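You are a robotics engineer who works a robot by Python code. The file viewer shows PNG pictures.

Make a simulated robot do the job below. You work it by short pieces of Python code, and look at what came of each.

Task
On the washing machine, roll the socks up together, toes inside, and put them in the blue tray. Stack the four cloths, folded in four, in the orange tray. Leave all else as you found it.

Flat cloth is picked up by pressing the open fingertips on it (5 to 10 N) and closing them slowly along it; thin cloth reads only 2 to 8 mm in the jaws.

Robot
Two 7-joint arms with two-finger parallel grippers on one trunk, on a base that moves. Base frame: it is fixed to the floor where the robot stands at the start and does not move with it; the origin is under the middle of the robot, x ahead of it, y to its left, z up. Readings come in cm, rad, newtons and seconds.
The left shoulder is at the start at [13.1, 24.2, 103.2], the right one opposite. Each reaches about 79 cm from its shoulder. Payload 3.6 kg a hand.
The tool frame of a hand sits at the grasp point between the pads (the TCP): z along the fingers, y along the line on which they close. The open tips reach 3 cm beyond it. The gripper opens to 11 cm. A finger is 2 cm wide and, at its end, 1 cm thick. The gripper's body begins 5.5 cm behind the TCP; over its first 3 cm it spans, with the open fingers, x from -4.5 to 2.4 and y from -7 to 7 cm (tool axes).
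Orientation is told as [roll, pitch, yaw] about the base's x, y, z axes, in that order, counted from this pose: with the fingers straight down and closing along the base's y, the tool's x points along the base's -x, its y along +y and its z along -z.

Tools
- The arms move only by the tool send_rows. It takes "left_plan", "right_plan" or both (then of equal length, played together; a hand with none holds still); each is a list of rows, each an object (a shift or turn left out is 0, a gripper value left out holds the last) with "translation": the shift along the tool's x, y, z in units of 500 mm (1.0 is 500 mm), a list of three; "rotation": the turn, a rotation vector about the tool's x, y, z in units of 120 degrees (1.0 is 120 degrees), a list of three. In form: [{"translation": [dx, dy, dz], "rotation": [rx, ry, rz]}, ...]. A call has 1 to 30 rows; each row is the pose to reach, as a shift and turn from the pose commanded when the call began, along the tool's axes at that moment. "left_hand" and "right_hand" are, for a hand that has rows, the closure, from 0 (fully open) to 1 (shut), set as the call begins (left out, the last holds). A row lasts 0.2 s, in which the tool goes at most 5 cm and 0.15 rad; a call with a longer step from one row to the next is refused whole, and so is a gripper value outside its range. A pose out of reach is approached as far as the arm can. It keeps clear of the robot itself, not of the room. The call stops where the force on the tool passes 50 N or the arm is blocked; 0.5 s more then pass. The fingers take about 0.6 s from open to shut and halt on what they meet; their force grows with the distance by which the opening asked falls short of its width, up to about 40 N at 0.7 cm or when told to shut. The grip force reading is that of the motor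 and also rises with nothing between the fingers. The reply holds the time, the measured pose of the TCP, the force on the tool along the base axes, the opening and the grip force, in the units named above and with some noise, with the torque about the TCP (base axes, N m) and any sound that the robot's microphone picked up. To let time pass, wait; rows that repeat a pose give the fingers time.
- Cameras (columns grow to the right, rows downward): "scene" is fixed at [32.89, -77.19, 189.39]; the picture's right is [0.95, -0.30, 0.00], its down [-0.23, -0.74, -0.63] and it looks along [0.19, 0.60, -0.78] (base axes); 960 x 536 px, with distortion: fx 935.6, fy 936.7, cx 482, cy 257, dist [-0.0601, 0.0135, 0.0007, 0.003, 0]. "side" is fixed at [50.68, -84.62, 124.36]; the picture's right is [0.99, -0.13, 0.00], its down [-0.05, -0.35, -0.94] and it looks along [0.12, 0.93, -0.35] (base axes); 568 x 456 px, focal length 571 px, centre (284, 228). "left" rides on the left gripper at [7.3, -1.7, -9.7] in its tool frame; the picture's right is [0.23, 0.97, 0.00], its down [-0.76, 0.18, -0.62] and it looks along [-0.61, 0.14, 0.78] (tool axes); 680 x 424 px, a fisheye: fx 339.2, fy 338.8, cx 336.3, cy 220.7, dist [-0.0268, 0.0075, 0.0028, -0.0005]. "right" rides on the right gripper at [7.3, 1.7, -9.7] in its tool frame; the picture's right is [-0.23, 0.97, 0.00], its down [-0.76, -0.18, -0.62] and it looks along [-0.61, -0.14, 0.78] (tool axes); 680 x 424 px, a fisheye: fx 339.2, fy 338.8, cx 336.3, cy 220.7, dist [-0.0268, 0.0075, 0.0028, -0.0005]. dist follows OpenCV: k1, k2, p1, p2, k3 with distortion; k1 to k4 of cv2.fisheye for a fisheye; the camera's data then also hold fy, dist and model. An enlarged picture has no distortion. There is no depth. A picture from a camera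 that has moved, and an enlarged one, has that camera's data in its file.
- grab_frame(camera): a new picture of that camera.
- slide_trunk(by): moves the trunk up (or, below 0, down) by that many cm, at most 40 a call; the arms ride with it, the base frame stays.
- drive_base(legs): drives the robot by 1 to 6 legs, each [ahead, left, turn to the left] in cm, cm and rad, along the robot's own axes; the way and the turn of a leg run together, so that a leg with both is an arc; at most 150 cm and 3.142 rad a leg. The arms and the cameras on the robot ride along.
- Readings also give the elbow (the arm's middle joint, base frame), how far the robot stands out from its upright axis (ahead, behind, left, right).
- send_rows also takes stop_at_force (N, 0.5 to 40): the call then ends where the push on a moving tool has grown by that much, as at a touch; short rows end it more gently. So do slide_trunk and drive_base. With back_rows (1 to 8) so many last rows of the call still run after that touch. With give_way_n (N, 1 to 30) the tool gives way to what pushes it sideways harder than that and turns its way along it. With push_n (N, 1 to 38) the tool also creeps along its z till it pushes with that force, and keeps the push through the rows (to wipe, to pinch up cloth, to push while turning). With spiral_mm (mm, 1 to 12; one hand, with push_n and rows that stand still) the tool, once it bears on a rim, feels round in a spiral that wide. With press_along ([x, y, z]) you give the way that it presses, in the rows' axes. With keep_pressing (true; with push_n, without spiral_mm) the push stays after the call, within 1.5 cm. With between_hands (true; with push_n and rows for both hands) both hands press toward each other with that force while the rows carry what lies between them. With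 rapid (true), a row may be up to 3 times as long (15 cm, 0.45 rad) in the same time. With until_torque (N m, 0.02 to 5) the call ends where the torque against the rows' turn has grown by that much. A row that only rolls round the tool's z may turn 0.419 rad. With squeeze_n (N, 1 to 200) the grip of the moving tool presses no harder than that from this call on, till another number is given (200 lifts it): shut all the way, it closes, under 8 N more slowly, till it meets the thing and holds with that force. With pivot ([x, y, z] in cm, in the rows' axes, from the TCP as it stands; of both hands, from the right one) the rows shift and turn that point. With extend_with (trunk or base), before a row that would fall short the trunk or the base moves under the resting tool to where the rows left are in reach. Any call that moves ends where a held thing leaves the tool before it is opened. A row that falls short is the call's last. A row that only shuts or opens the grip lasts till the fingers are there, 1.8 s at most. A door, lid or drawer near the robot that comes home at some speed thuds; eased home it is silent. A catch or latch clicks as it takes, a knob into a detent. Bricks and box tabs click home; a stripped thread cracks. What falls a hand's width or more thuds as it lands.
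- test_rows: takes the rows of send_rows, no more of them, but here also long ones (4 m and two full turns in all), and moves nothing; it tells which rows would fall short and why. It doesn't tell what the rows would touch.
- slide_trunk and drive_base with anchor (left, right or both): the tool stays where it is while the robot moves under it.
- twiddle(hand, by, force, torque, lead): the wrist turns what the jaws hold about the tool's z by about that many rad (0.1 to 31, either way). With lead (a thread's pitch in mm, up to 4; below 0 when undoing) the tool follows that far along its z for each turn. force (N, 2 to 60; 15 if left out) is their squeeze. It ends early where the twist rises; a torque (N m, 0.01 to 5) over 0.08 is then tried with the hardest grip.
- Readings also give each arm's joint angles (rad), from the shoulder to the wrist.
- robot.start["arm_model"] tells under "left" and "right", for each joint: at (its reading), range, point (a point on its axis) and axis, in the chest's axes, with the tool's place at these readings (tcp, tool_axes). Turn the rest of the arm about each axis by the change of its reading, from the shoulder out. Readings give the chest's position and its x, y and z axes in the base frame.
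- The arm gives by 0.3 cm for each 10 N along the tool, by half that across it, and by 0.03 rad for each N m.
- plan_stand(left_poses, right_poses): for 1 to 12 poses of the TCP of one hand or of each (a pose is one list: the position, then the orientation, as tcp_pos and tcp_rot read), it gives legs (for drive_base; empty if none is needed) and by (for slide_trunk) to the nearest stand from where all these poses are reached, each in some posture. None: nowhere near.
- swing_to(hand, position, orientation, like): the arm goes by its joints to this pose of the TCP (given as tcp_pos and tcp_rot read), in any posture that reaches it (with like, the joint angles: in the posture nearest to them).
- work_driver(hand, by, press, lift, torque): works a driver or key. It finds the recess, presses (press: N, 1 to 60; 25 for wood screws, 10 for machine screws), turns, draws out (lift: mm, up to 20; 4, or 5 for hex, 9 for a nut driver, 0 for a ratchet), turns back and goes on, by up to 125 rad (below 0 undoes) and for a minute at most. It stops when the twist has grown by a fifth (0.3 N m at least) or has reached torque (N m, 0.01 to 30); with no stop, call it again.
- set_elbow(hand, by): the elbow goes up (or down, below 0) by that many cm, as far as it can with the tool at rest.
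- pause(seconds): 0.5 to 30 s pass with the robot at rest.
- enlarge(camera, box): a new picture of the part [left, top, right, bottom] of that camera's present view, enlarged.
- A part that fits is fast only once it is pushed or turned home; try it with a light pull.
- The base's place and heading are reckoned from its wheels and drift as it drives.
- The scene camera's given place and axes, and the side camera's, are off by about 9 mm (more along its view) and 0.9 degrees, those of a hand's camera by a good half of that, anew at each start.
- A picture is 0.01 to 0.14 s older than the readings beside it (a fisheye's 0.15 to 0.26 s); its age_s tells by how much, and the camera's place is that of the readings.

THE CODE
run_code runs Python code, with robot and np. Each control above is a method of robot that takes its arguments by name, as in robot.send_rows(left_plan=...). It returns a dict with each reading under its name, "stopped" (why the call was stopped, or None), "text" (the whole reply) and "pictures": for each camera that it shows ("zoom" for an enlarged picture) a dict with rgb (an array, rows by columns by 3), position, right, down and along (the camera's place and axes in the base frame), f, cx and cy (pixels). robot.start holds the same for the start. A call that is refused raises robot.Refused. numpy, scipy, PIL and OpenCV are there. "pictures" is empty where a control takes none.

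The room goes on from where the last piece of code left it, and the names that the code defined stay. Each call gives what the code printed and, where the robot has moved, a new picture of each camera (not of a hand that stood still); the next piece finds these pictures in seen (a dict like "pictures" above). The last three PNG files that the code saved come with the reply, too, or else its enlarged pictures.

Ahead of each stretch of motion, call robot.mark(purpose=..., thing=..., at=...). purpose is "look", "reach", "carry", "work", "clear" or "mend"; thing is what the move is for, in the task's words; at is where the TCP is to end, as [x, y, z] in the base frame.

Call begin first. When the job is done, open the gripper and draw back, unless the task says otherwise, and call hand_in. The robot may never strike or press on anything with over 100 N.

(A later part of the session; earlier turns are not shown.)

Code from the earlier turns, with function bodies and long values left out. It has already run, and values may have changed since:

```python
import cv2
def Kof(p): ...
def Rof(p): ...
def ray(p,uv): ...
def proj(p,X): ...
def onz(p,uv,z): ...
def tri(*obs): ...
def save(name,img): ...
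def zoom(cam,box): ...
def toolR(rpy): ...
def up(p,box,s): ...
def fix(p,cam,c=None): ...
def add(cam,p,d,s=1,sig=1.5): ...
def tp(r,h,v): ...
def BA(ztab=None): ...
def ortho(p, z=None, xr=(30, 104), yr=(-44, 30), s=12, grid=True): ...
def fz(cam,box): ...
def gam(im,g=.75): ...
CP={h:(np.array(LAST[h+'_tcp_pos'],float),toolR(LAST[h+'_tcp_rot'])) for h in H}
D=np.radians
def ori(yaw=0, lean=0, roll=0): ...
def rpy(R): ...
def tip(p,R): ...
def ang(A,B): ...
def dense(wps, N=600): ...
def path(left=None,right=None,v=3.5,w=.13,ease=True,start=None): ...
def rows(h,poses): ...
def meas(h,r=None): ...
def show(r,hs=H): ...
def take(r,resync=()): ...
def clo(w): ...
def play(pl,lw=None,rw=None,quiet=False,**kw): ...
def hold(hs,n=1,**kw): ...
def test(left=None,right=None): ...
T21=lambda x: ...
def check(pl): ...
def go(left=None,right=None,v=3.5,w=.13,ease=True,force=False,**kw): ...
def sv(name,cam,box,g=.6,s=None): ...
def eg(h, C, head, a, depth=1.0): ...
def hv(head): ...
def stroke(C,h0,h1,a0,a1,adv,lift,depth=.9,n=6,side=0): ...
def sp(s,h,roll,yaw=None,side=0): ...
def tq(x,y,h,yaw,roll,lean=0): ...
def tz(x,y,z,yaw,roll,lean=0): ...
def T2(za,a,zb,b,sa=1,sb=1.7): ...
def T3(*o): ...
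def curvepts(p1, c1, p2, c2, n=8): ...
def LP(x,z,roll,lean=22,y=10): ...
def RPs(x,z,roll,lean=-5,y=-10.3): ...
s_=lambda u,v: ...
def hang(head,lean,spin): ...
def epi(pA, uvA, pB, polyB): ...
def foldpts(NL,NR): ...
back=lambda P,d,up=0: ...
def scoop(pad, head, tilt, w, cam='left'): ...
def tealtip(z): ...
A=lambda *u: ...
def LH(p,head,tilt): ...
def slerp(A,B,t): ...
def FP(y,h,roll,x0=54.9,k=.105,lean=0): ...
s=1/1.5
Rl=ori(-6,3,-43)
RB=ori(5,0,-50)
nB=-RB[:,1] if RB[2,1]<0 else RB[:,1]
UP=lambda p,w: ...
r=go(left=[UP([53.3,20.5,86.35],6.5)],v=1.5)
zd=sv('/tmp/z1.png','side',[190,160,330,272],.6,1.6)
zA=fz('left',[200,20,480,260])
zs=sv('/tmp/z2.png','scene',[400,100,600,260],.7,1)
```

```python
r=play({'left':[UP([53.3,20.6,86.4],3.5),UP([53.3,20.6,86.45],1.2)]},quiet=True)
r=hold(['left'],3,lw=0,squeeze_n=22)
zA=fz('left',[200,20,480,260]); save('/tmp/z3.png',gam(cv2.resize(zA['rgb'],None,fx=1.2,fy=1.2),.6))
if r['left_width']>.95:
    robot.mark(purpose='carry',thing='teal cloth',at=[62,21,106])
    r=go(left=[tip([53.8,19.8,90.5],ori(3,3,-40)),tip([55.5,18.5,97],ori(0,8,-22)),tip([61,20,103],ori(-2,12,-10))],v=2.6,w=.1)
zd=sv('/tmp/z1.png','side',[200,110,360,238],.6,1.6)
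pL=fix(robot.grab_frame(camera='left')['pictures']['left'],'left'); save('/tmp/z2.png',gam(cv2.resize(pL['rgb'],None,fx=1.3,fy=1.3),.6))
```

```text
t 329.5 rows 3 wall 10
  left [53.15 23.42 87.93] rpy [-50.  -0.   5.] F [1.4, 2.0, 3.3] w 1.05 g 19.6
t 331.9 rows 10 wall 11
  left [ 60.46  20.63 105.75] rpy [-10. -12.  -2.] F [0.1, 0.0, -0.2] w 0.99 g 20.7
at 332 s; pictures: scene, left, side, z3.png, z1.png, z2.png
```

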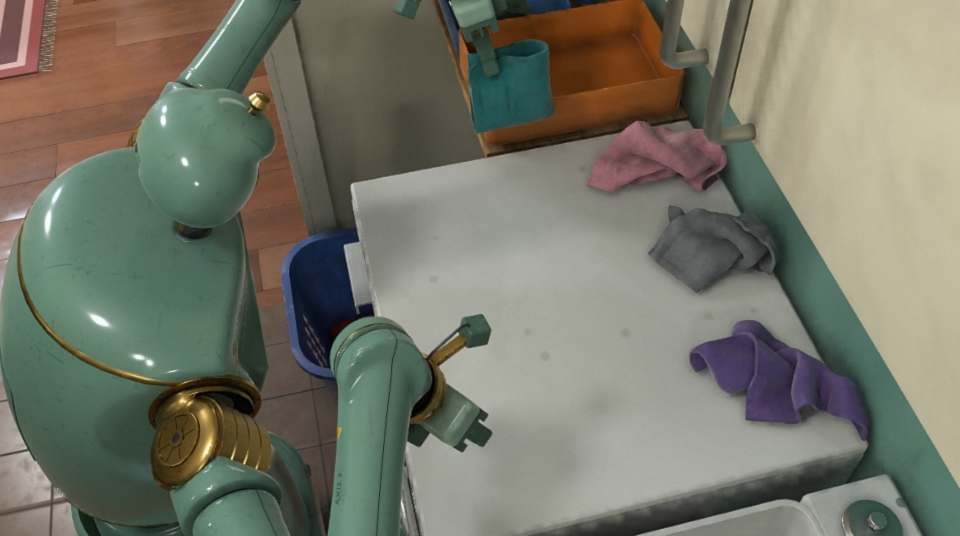

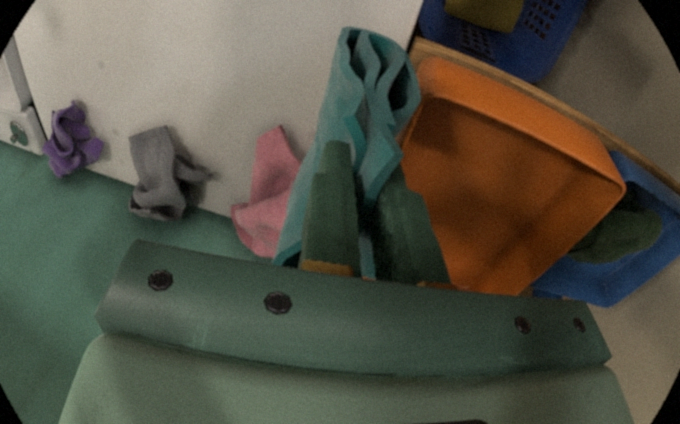

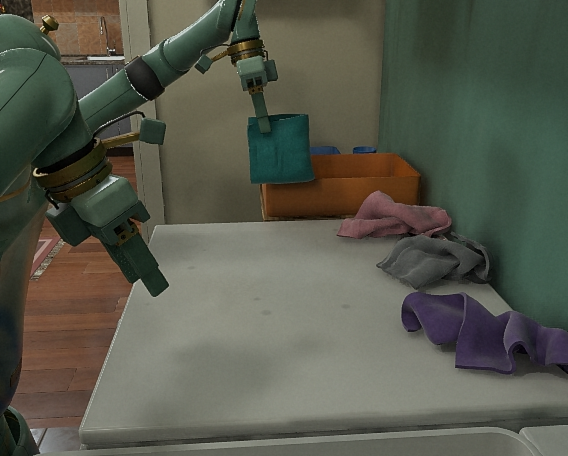

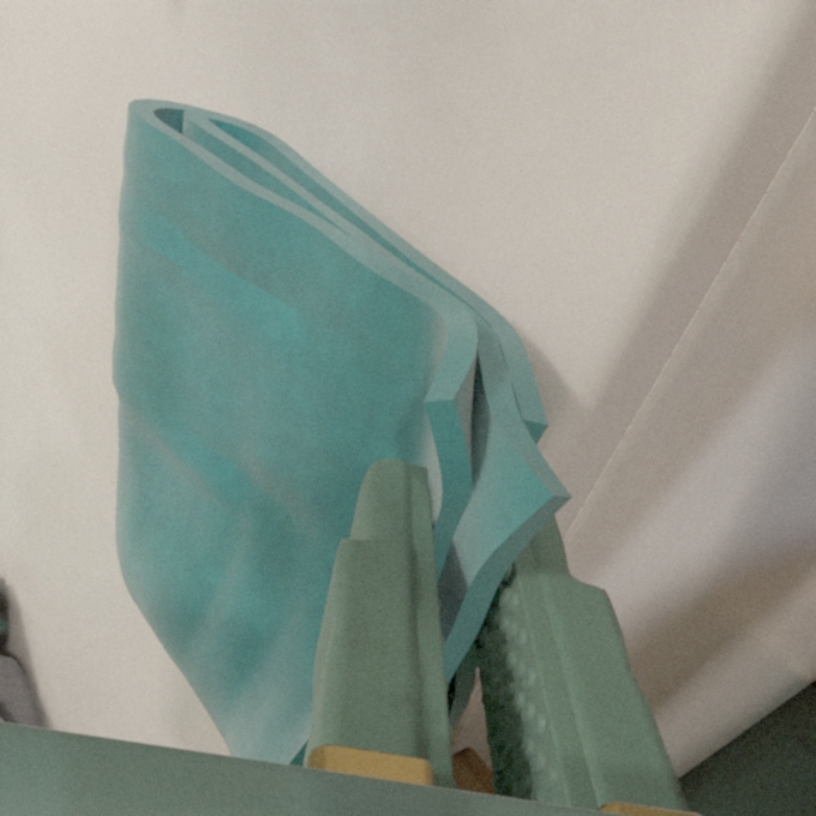

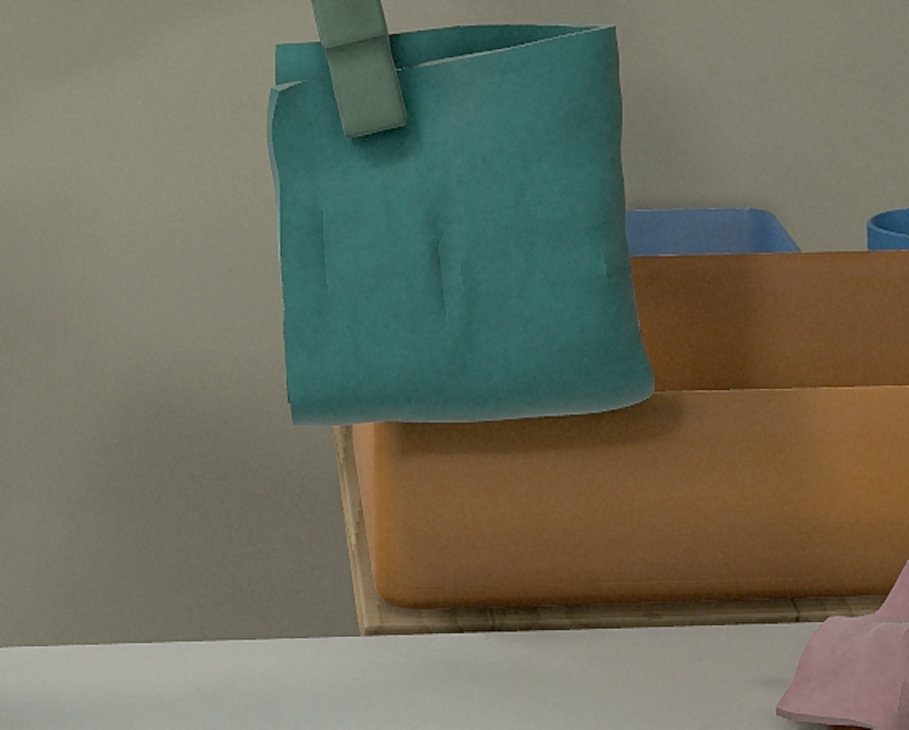

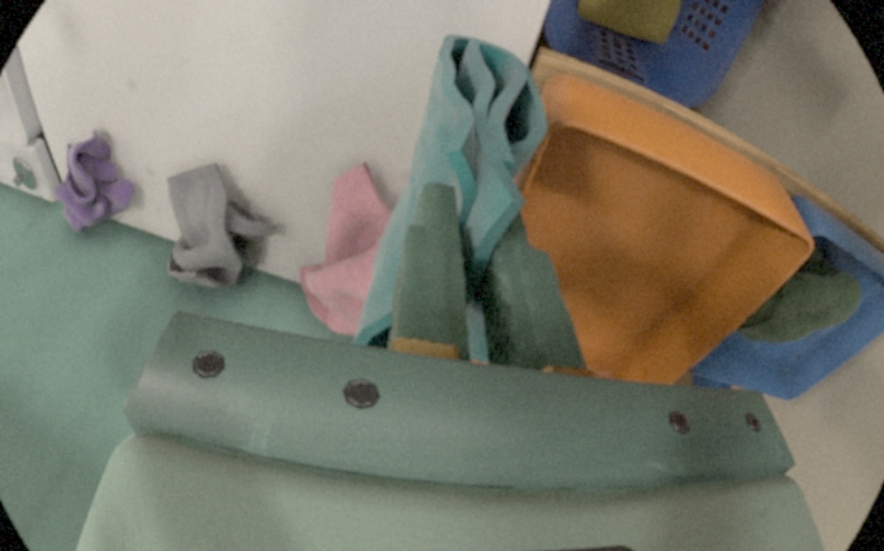

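```python
robot.mark(purpose='carry',thing='teal cloth',at=[66.5,37.8,90.8])
W=[tip([65,26,104.3],ori(-2,12,-10)),tip([67,30.3,101],ori(-2,11,-14)),tip([67,30,96.3],ori(-2,10,-22)),tip([67,33.2,93.6],ori(-2,10,-28)),tip([67,36,90.6],ori(-2,10,-25)),tip([67,37,88],ori(-2,9,-17))]
r=go(left=W,v=2.6,w=.1)
zs=sv('/tmp/z2.png','scene',[450,0,620,120],.6,1)
pL=fix(robot.grab_frame(camera='left')['pictures']['left'],'left'); save('/tmp/z3.png',gam(cv2.resize(pL['rgb'],None,fx=1.5,fy=1.5),.6))
```

```text
t 335.5 rows 13 wall 12
  left [66.68 37.96 90.63] rpy [-18.  -9.  -2.] F [-0.5, 0.0, 0.0] w 0.99 g 20.8
at 336 s; pictures: scene, left, side, z2.png, z3.png
```

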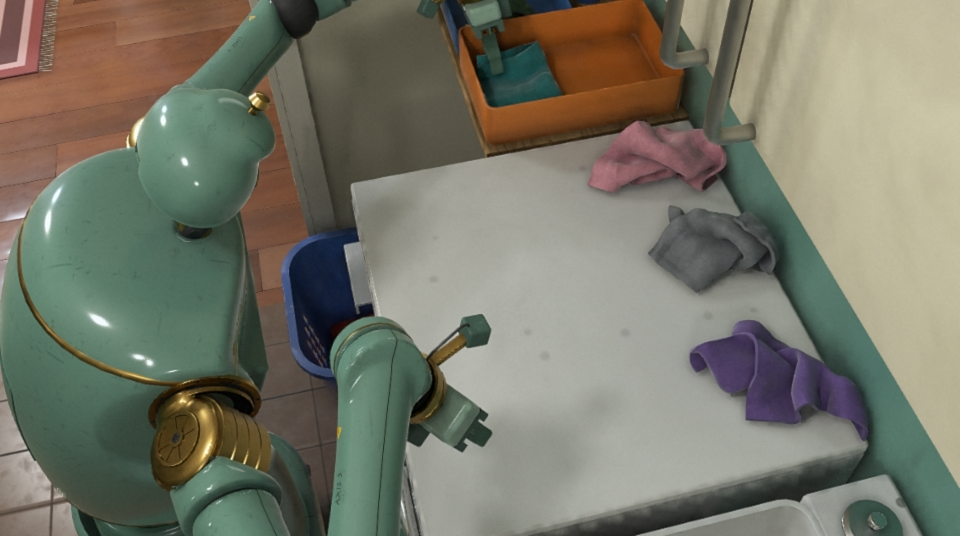

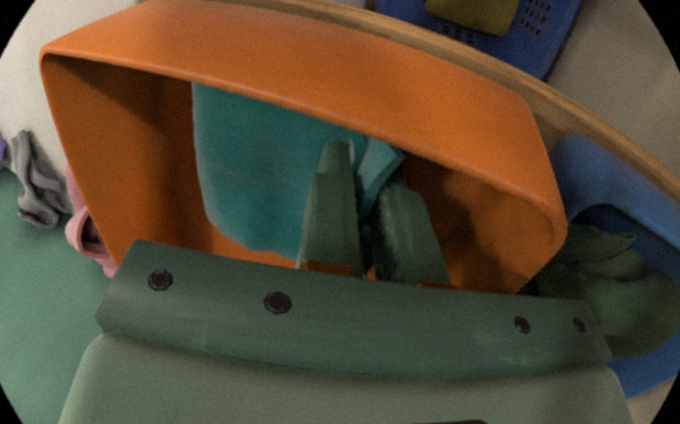

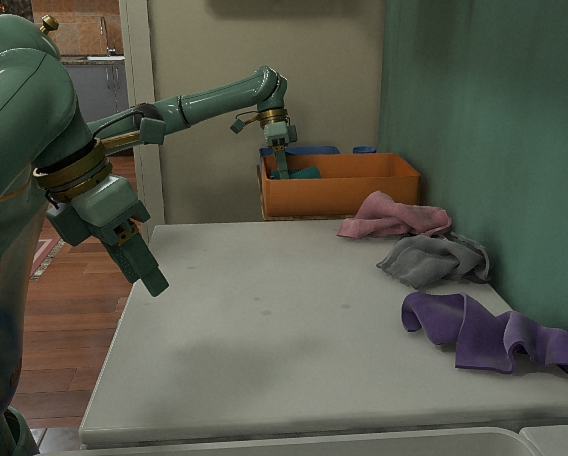

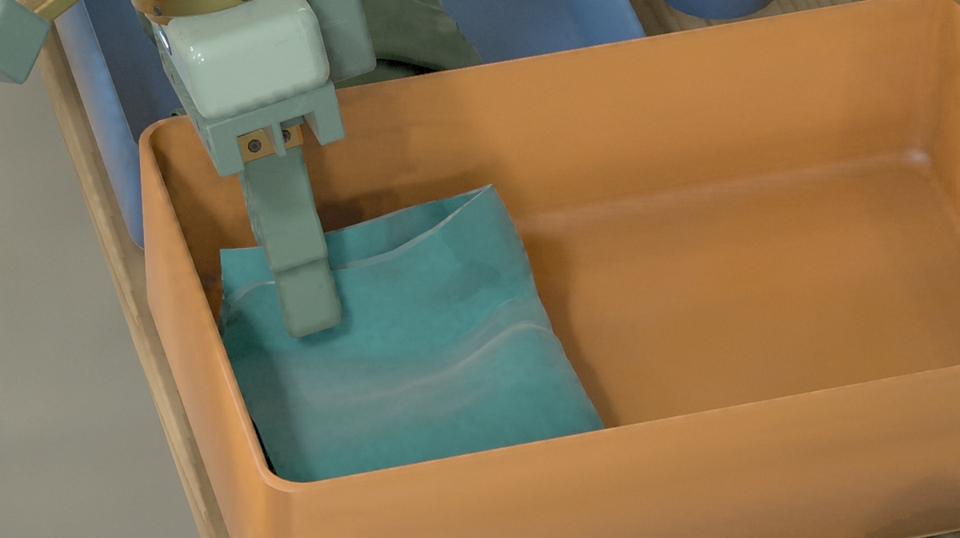

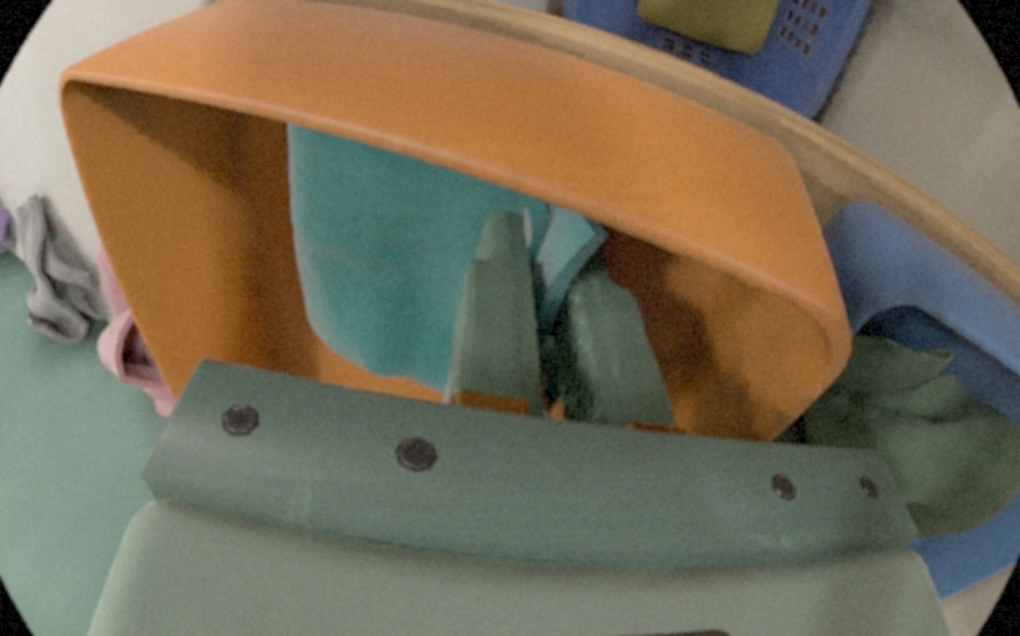

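```python
robot.mark(purpose='clear',thing='teal cloth',at=[68.5,35,101])
r=play({'left':[tip([67,37.2,88.2],ori(-2,9,-14)),tip([67,37.3,88.6],ori(-2,9,-12))]},lw=3.4,squeeze_n=200)
r=go(left=[tip([67,38.3,93],ori(-2,8,-10)),tip([69,35,97.5],ori(-2,6,-3))],v=2.6)
zs=sv('/tmp/z2.png','scene',[450,0,620,120],.6,1)
zA=fz('left',[210,0,490,200]); save('/tmp/z3.png',gam(cv2.resize(zA['rgb'],None,fx=1.5,fy=1.5),.55))
```

```text
t 336.5 rows 2 wall 3
  left [66.63 37.97 91.33] rpy [-12.  -9.  -2.] F [-0.2, 0.3, -0.1] w 3.38 g 0.1
t 338.0 rows 6 wall 4
  left [ 68.78  35.2  100.39] rpy [-3. -6. -2.] F [-0.5, -0.2, -0.1] w 3.38 g 0.1
at 338 s; pictures: scene, left, side, z2.png, z3.png
```

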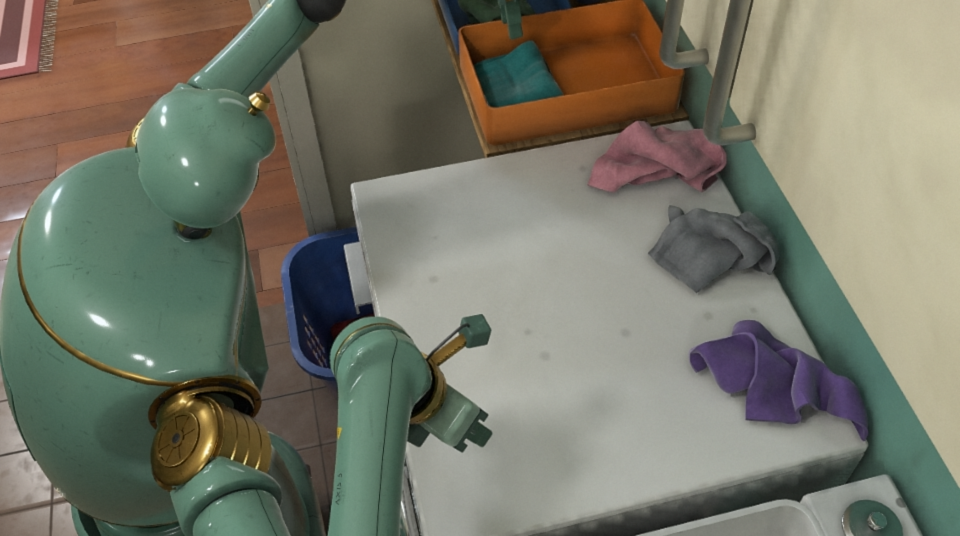

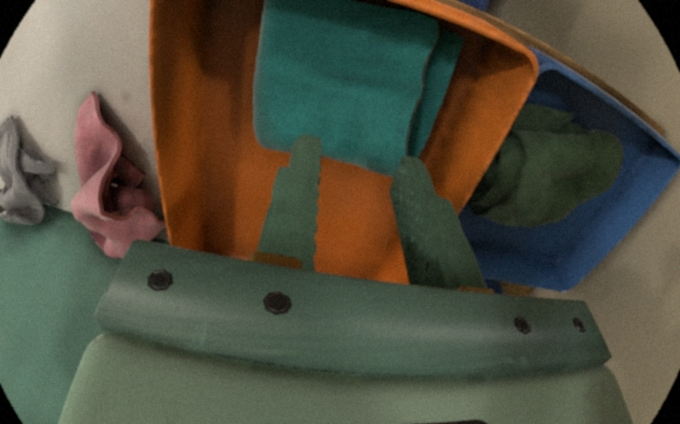

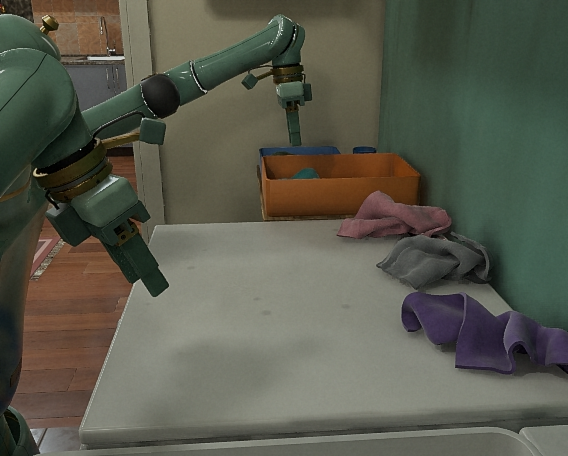

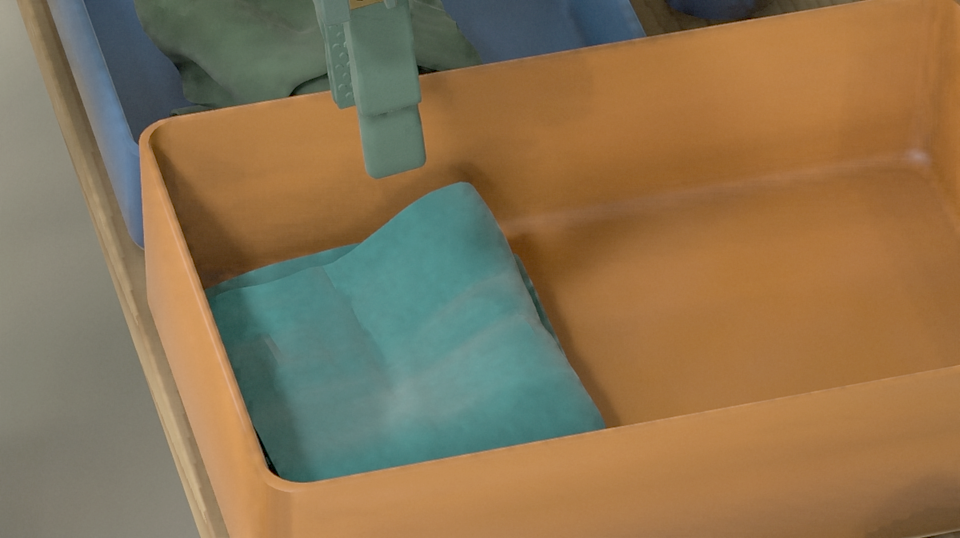

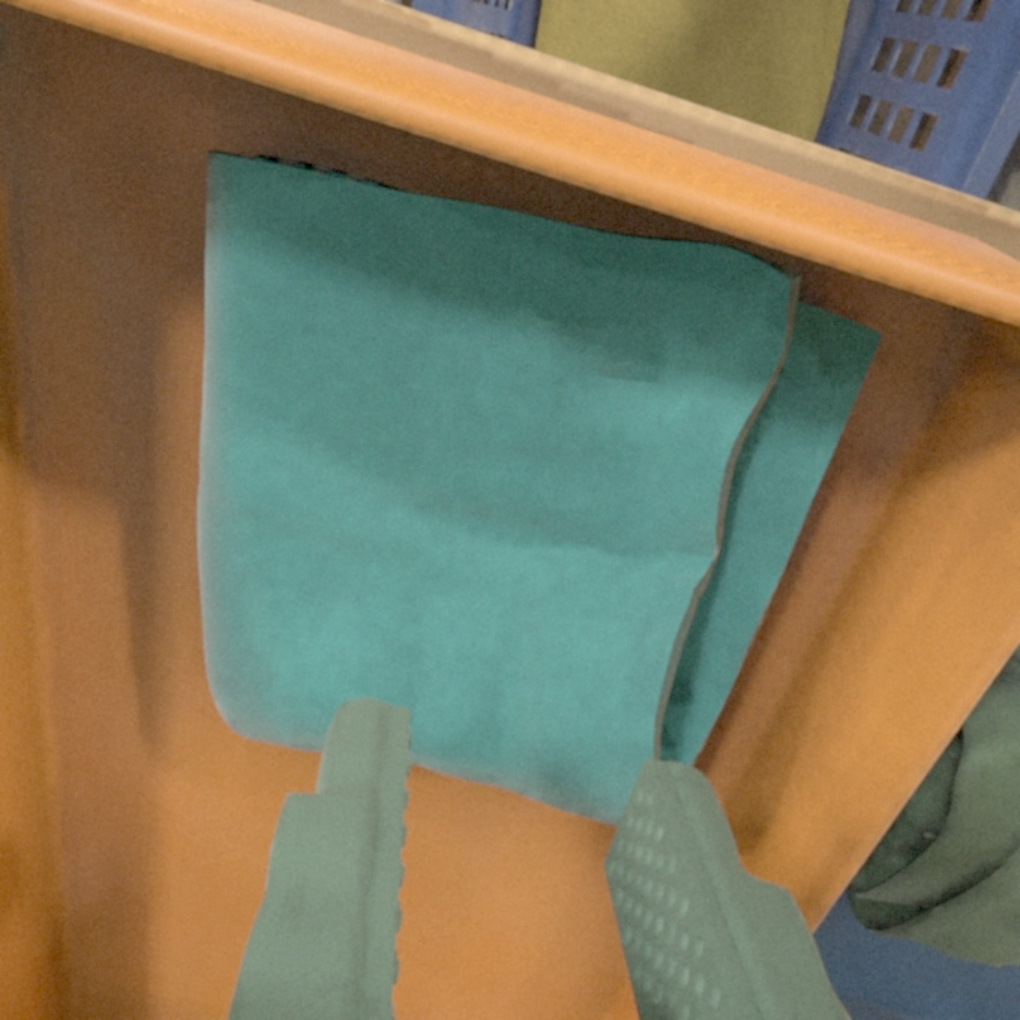

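```python
s=1/1.5
for nm,uv,z in [('fold near',(210,153),86.8),('top corner',(797,277),87.4),('2nd corner',(880,335),86.4),('fold far',(225,725),86.5)]: print(nm,onz(zA,A(*uv)*s,z).round(1))
zs=sv('/tmp/z1.png','scene',[670,290,890,460],.6,1)
zd=sv('/tmp/z2.png','side',[385,260,568,400],.55,1.8)
zs2=sv('/tmp/z3.png','scene',[570,100,800,310],.6,1)
```

```text
fold near [[63.9 27.8 86.8]]
top corner [[63.6 38.9 87.4]]
2nd corner [[64.3 41.1 86.4]]
fold far [[76.4 28.1 86.5]]
at 338 s; pictures: z1.png, z2.png, z3.png
```

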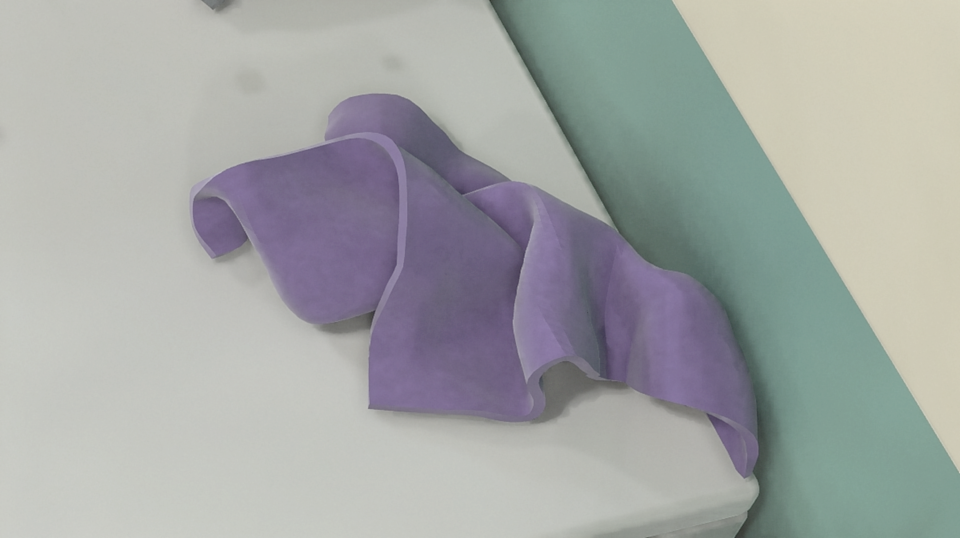

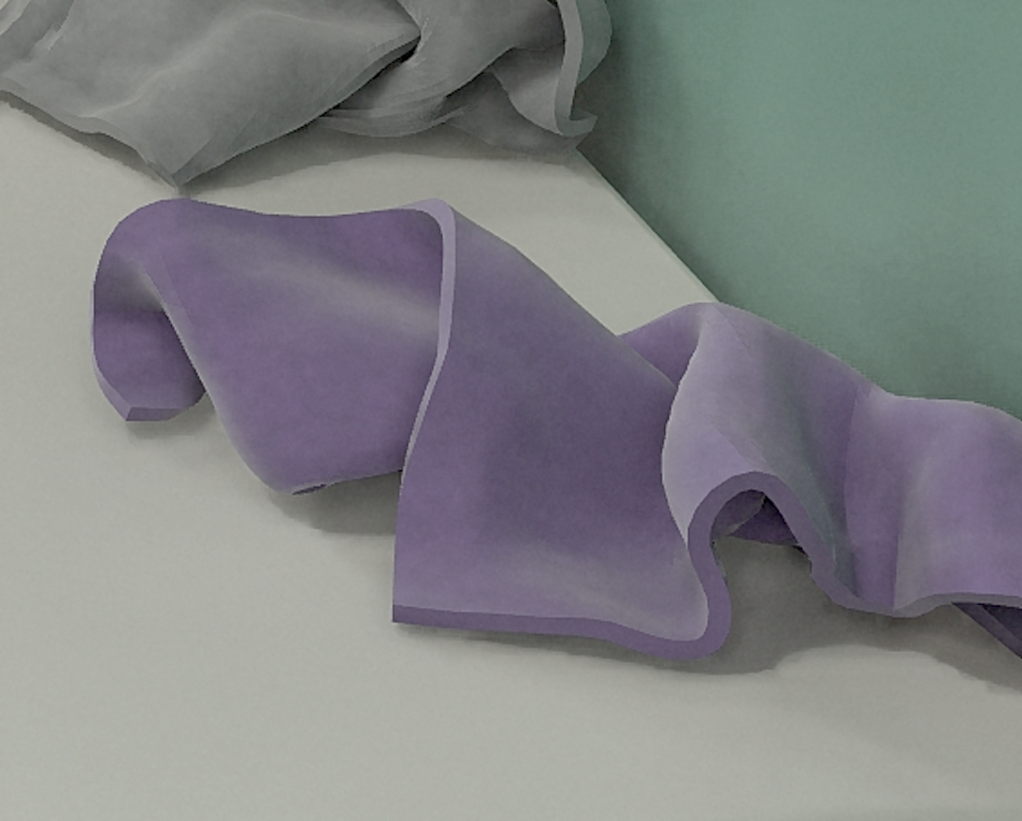

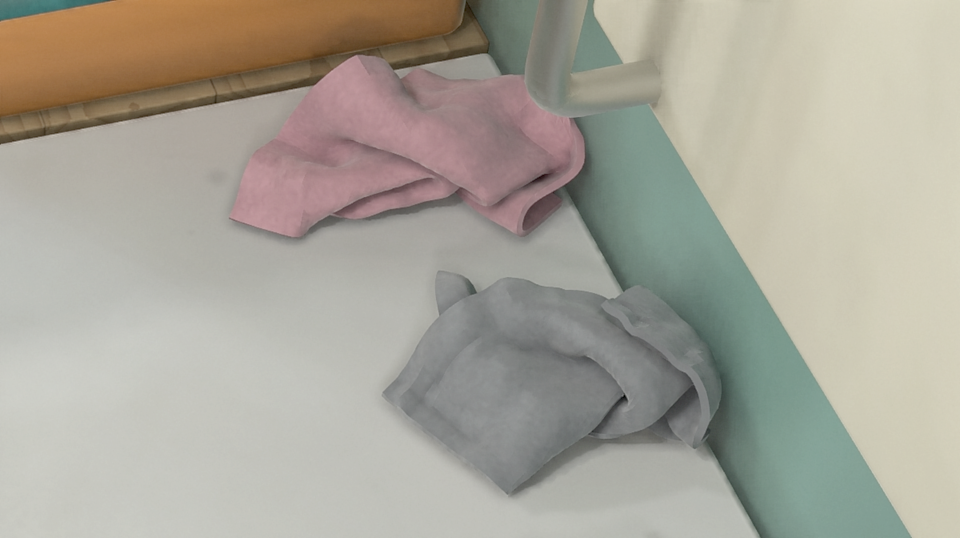

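```python
q=1/1.8
print('B',tri((zs,(369,408)),(zd,A(393,606)*q)))
eA=curvepts(zs,[(369,408),(369,360),(374,310),(398,265),(402,200),(398,155),(375,134)],zd,A((393,606),(397,520),(408,450),(440,360),(448,280),(448,220),(435,203))*q,9); print(eA.round(2))
eC=curvepts(zs,[(369,408),(420,410),(480,415),(525,420)],zd,A((393,606),(500,611),(600,620),(690,640))*q,5); print(eC.round(2))
print('A',tri((zs,(213,258)),(zd,A(128,418)*q)))
print(curvepts(zs,[(375,134),(330,143),(280,155),(235,167),(200,183),(191,210),(197,235),(213,258)],zd,A((435,203),(380,210),(280,214),(180,199),(120,220),(95,280),(95,360),(128,418))*q,9).round(1))
```

```text
B (array([ 77.3 , -32.12,  85.72]), array([0.03, 0.03]))
[[ 77.14 -32.32  86.17   0.  ]
 [ 77.71 -31.01  86.49   0.  ]
 [ 78.31 -29.8   86.97   0.  ]
 [ 78.92 -28.85  87.79   0.  ]
 [ 79.44 -28.53  89.47   0.  ]
 [ 79.94 -27.5   90.26   0.  ]
 [ 80.31 -26.48  91.17   0.  ]
 [ 81.31 -24.49  90.37   0.06]
 [ 83.76 -20.05  84.76   0.  ]]
[[ 77.34 -32.12  85.7    0.01]
 [ 78.67 -32.71  85.9    0.  ]
 [ 79.97 -33.33  86.07   0.01]
 [ 81.33 -33.92  86.11   0.01]
 [ 82.6  -34.47  86.04   0.21]]
A (array([ 74.41, -24.01,  85.53]), array([0.04, 0.04]))
[[ 81.2 -22.8  89.9   0. ]
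 [ 80.  -22.7  89.8   0. ]
 [ 78.6 -22.6  89.8   0. ]
 [ 77.1 -22.7  90.1   0. ]
 [ 75.5 -23.   90.5   0. ]
 [ 74.3 -22.9  90.1   0. ]
 [ 73.9 -22.6  88.2   0. ]
 [ 74.2 -22.8  85.9   0. ]
 [ 72.3 -26.7  90.8   0. ]]
at 338 s; pictures: none, as the robot has not moved
```

```python
robot.mark(purpose='reach',thing='purple cloth, corner',at=[75,-28,89])
hB=np.array([.914,-.407]); B=np.array([77.3,-32.1]); En=B+2.6*np.array([.47,.883])
pre=scoop([*(En-2.3*hB),85.95],-24,50,3)
R_=[tip([57,-27,95],slerp(CP['right'][1],pre[1],.5)),scoop([*(En-6.5*hB),89],-24,50,3),pre]
L=[tip([66,28,99.5],ori(-25,14,0)),tip([62,19,100],ori(-65,35,0)),tip([60,14,99],ori(-92,50,0))]
r=go(left=L,right=R_,v=3.8,w=.13,rw=3,lw=3.5)
zd=sv('/tmp/z1.png','side',[400,290,530,394],.55,1.8)
zR=fz('right',[220,30,460,230]); save('/tmp/z3.png',gam(cv2.resize(zR['rgb'],None,fx=1.4,fy=1.4),.6))
```

```text
t 341.4 rows 15 wall 5
  left [ 60.14  16.39 100.77] rpy [ -0. -50. -92.] F [-0.2, -0.3, -0.2] w 3.38 g 0.0
  right [ 75.29 -28.38  88.97] rpy [  50.   -0. -114.] F [1.5, -0.7, -1.3] w 2.98 g 0.0
at 342 s; pictures: scene, right, left, side, z1.png, z3.png
```

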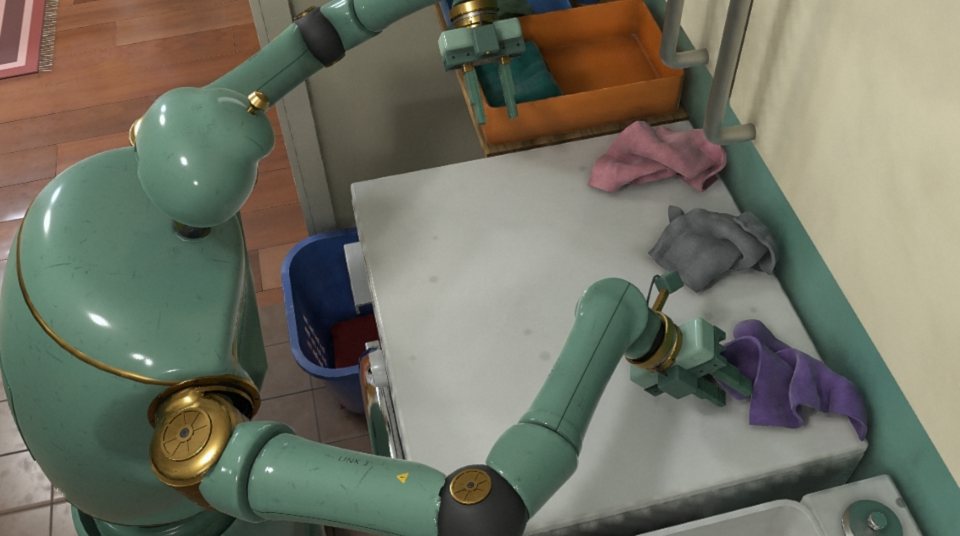

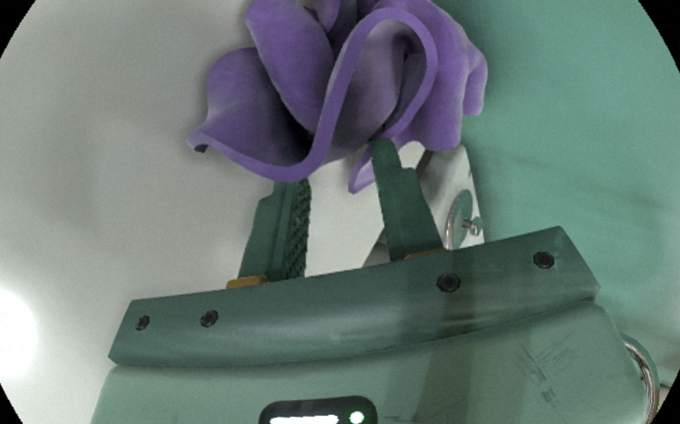

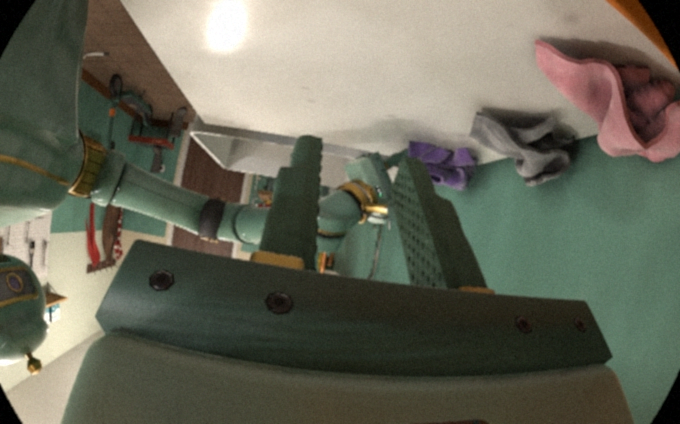

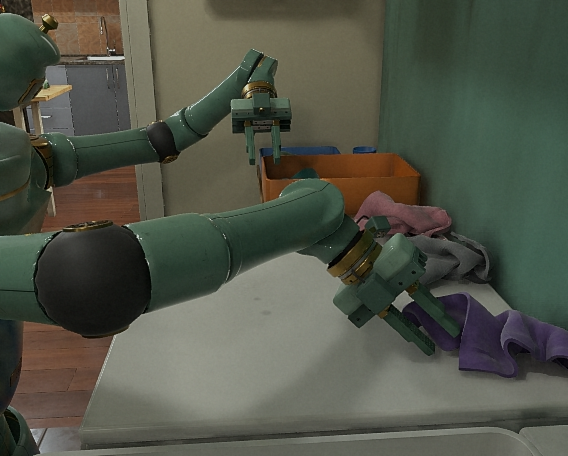

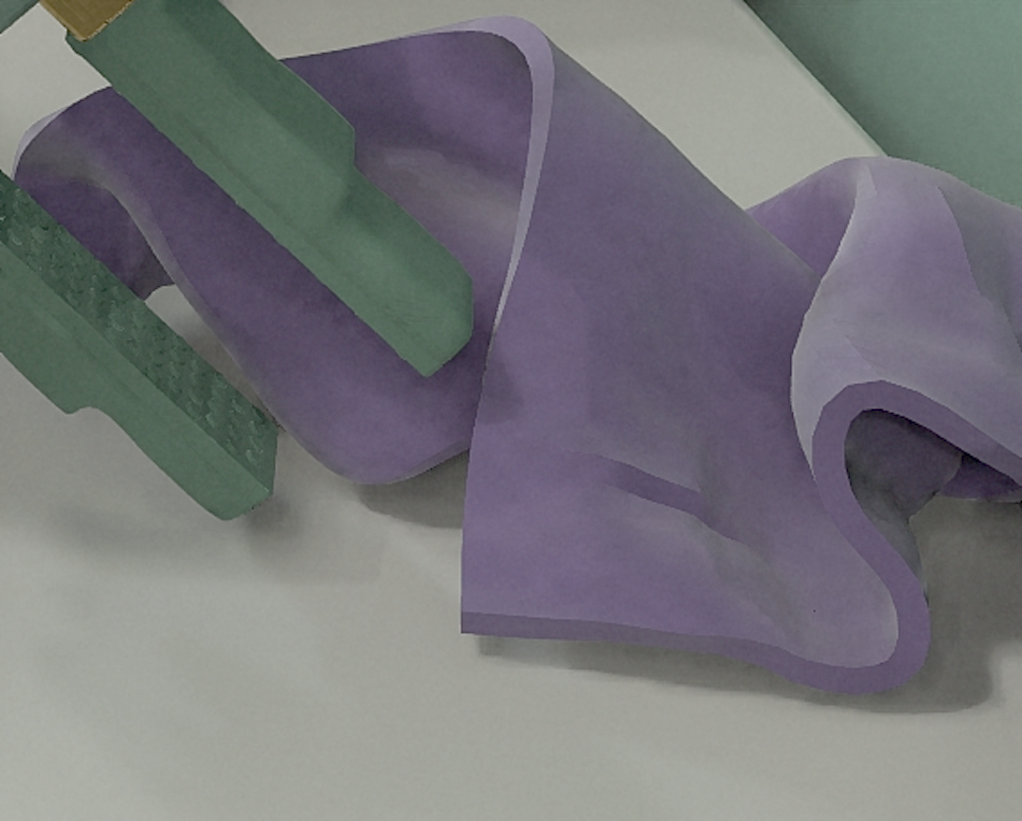

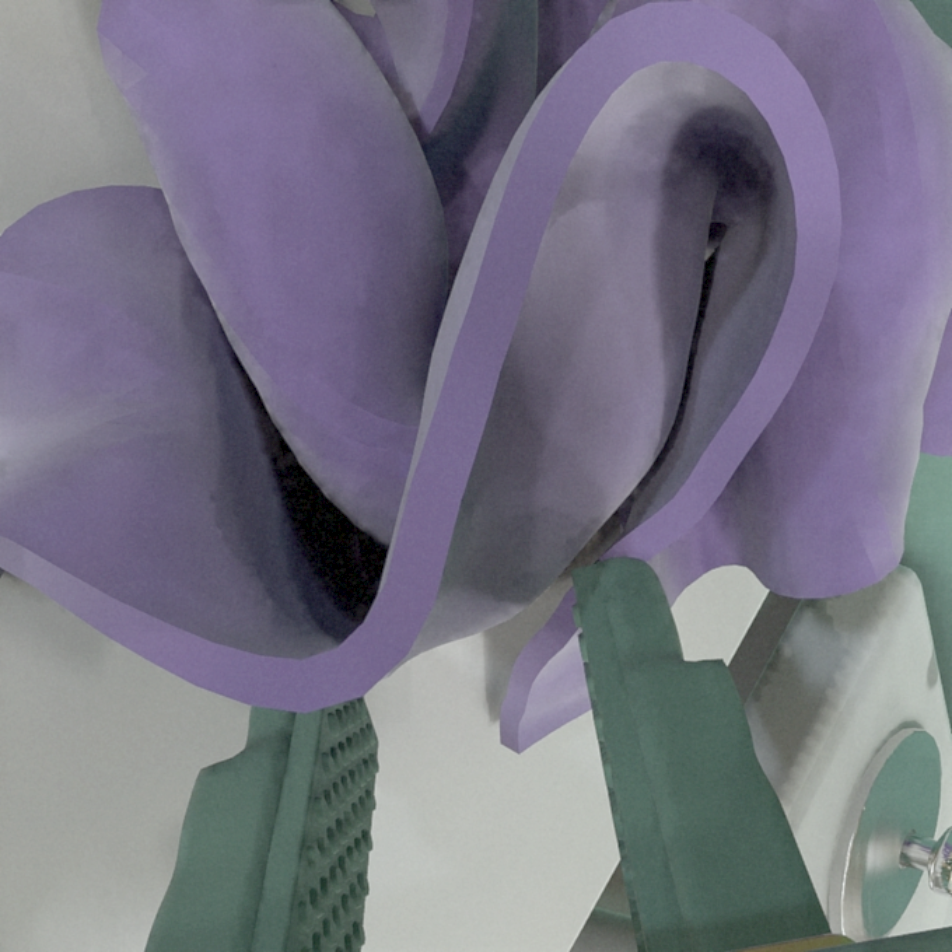

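```python
q=1/1.8; s=1/1.4
zs=fz('scene',[700,330,830,440]); save('/tmp/z1.png',gam(zs['rgb'],.6))
print('B top',tri((zd,A(462,611)*q),(zR,A(519,752)*s)),'B bottom',tri((zd,A(462,632)*q),(zR,A(500,740)*s)))
print(curvepts(zR,A((500,740),(503,700),(520,655),(560,605),(575,585))*s,zd,A((462,632),(464,560),(470,480),(482,390),(497,330))*q,5).round(2))
print(curvepts(zR,A((640,520),(700,450),(765,350),(795,250))*s,zd,A((470,480),(482,390),(497,330),(515,260),(530,150),(530,70))*q,5).round(2))
p,R=meas('right'); n_=np.array([*(hB*np.cos(D(50))),np.sin(D(50))]); pad=p+3*R[:,2]-1.5*n_; print(pad,(proj(zd,np.array([pad-R[:,0],pad+R[:,0]]))*1.8).round())
```

```text
B top (array([ 77.57, -32.65,  85.8 ]), array([0.15, 0.15])) B bottom (array([ 77.65, -32.58,  85.38]), array([0.16, 0.16]))
[[ 77.63 -32.23  85.76   0.  ]
 [ 78.   -31.38  86.09   0.  ]
 [ 78.34 -30.62  86.6    0.  ]
 [ 78.65 -30.04  87.23   0.  ]
 [ 78.95 -29.53  87.76   0.  ]]
[[ 79.53 -28.76  88.8    0.01]
 [ 79.93 -28.09  89.55   0.01]
 [ 80.28 -27.42  90.17   0.01]
 [ 80.54 -26.73  90.67   0.  ]
 [ 80.81 -26.1   90.91   0.08]]
[ 76.5  -28.93  85.88] [[301. 500.]
 [307. 431.]]
at 342 s; pictures: z1.png
```

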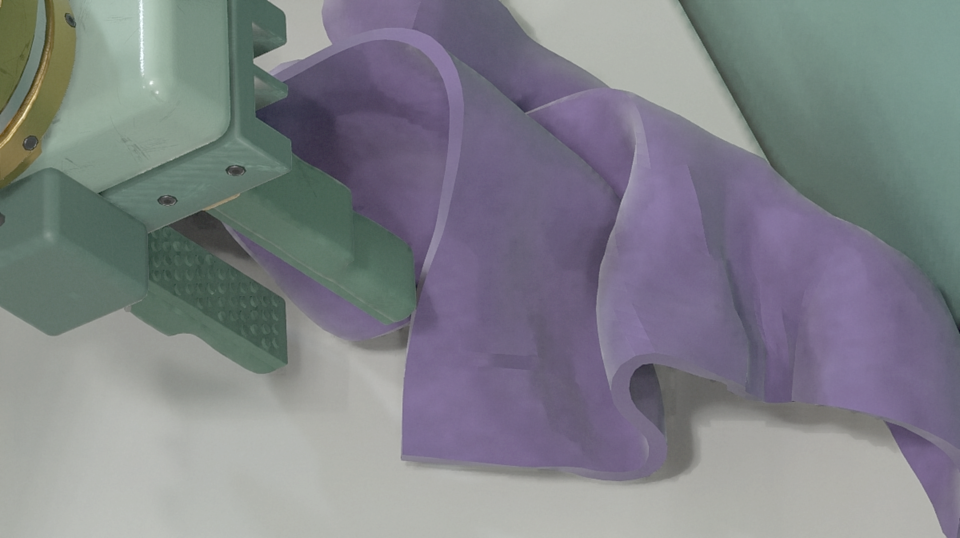

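```python
B=np.array([77.6+.35,-32.6]); En=B+2.1*np.array([.47,.883]); F=B+2.2*hB+1.15*np.array([.407,.914])
robot.mark(purpose='reach',thing='purple cloth, corner',at=[78.5,-31.7,88.5])
r=go(right=[scoop([*(En-.8*hB),85.68],-24,50,3),scoop([*(En+1.0*hB),85.65],-24,50,3),scoop([*F,85.7],-24,50,3)],v=1.5)
zd=sv('/tmp/z1.png','side',[400,290,530,394],.55,1.6)
r=play({'right':[scoop([*F,85.85],-24,50,1.6)]*3},rw=0,squeeze_n=25)
zd=sv('/tmp/z2.png','side',[400,290,530,394],.55,1.6)
```

```text
t 343.0 rows 5 wall 4
  right [ 79.28 -31.82  88.79] rpy [  50.   -1. -114.] F [0.5, 0.9, 0.1] w 2.94 g 0.0
t 344.1 rows 3 wall 3
  right [ 78.86 -31.68  88.35] rpy [  50.   -1. -114.] F [1.4, -0.8, -1.2] w 0.25 g 25.5
at 344 s; pictures: scene, right, side, z1.png, z2.png
```

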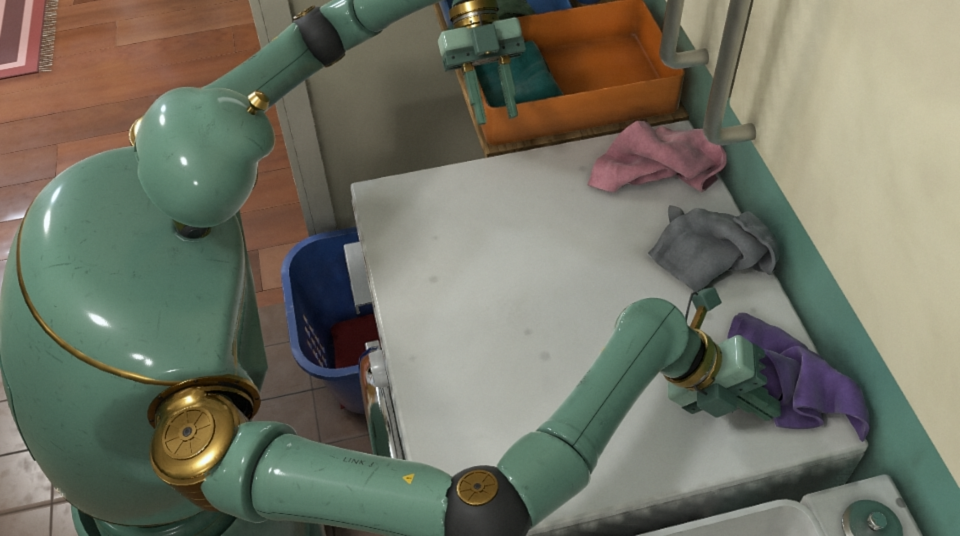

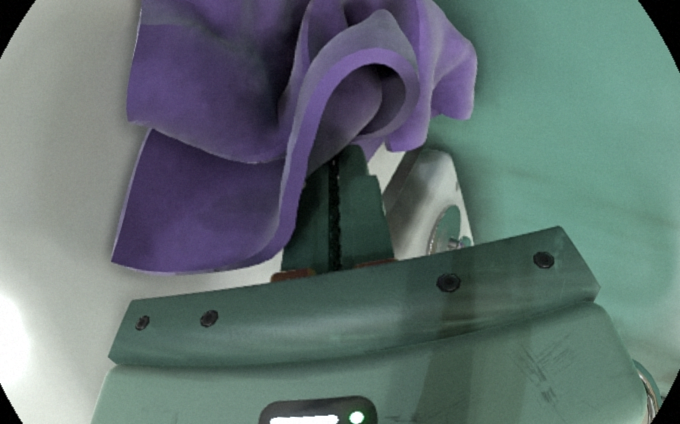

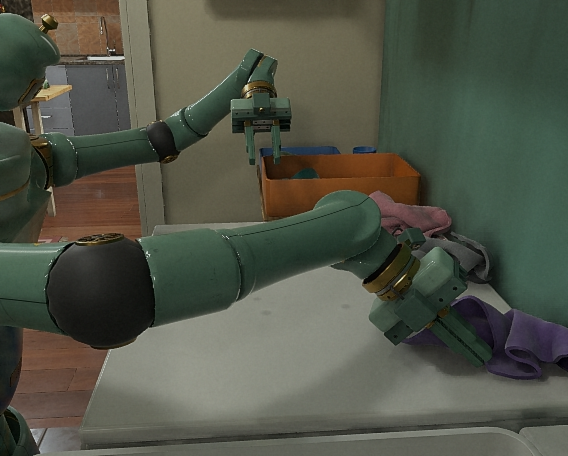

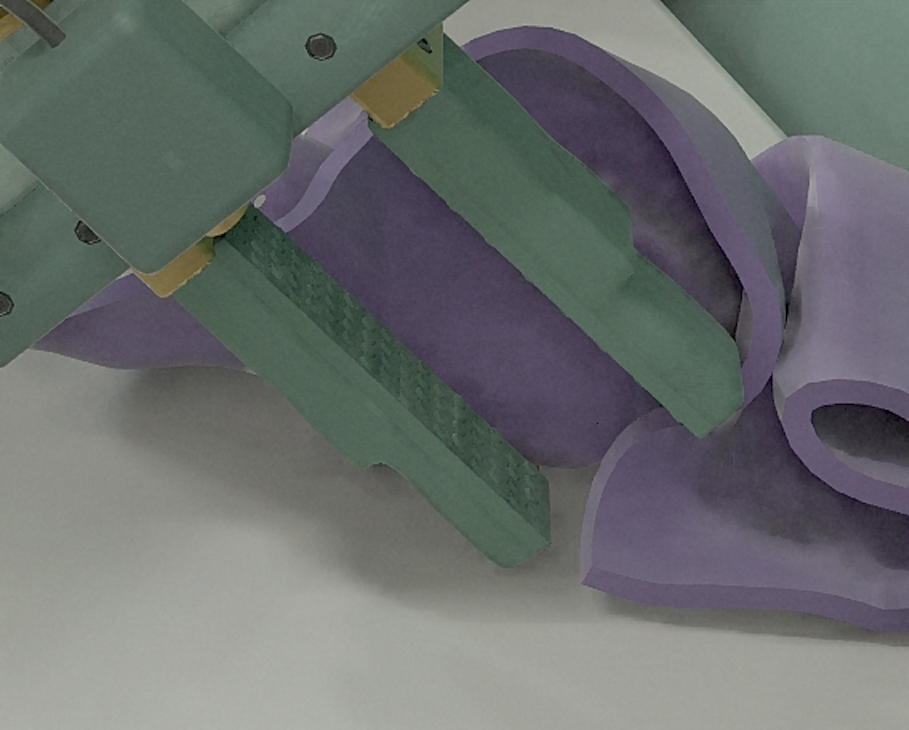

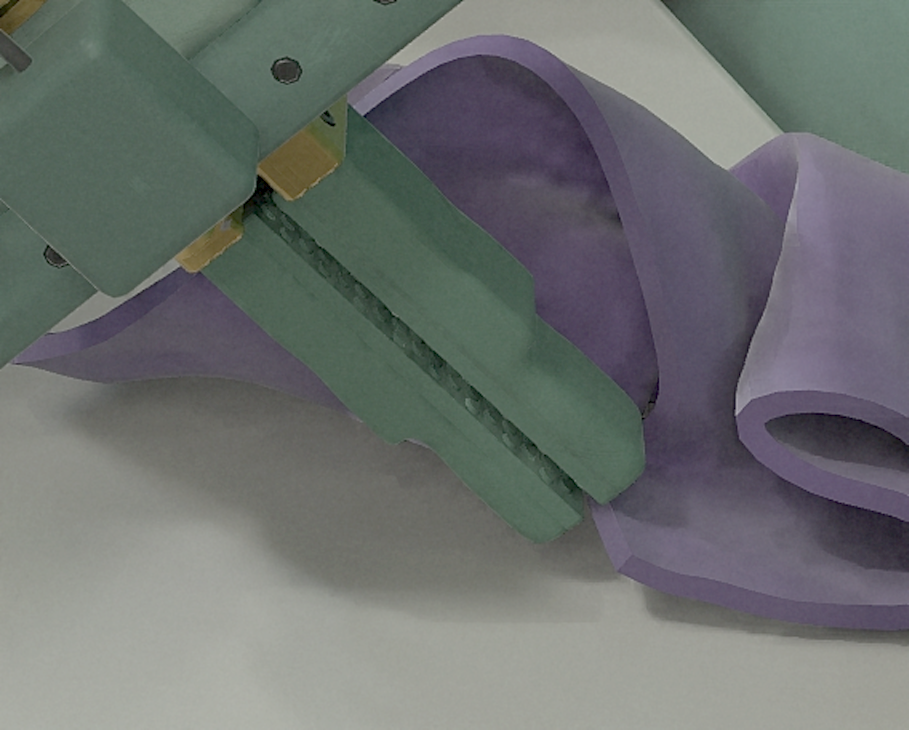

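```python
robot.mark(purpose='carry',thing='purple cloth, lift it by the corner',at=[54,-15,115])
R_=[tip([78.5,-30,90],ori(-112,0,50)),tip([74,-22,99],ori(-100,0,50)),tip([67,-13.5,108],ori(-85,0,52)),tip([56,-14,113.5],ori(-70,0,54))]
r=go(right=R_,v=2.8,w=.1)
zd=sv('/tmp/z1.png','side',[180,60,460,330],.55,1.8)
zs=sv('/tmp/z2.png','scene',[430,150,760,400],.6,1)
zA=fz('left',[240,0,500,240]); save('/tmp/z3.png',gam(cv2.resize(zA['rgb'],None,fx=1.4,fy=1.4),.6))
```

```text
t 347.6 rows 17 wall 9
  right [ 57.52 -14.07 113.92] rpy [ 53.  -0. -74.] F [1.1, -1.0, 0.1] w 0.0 g 31.5
  STOPPED: stopped in row 16 (right hand): the held thing left the tool; the commanded pose is now the measured one
at 348 s; pictures: scene, right, side, z1.png, z2.png, z3.png
```

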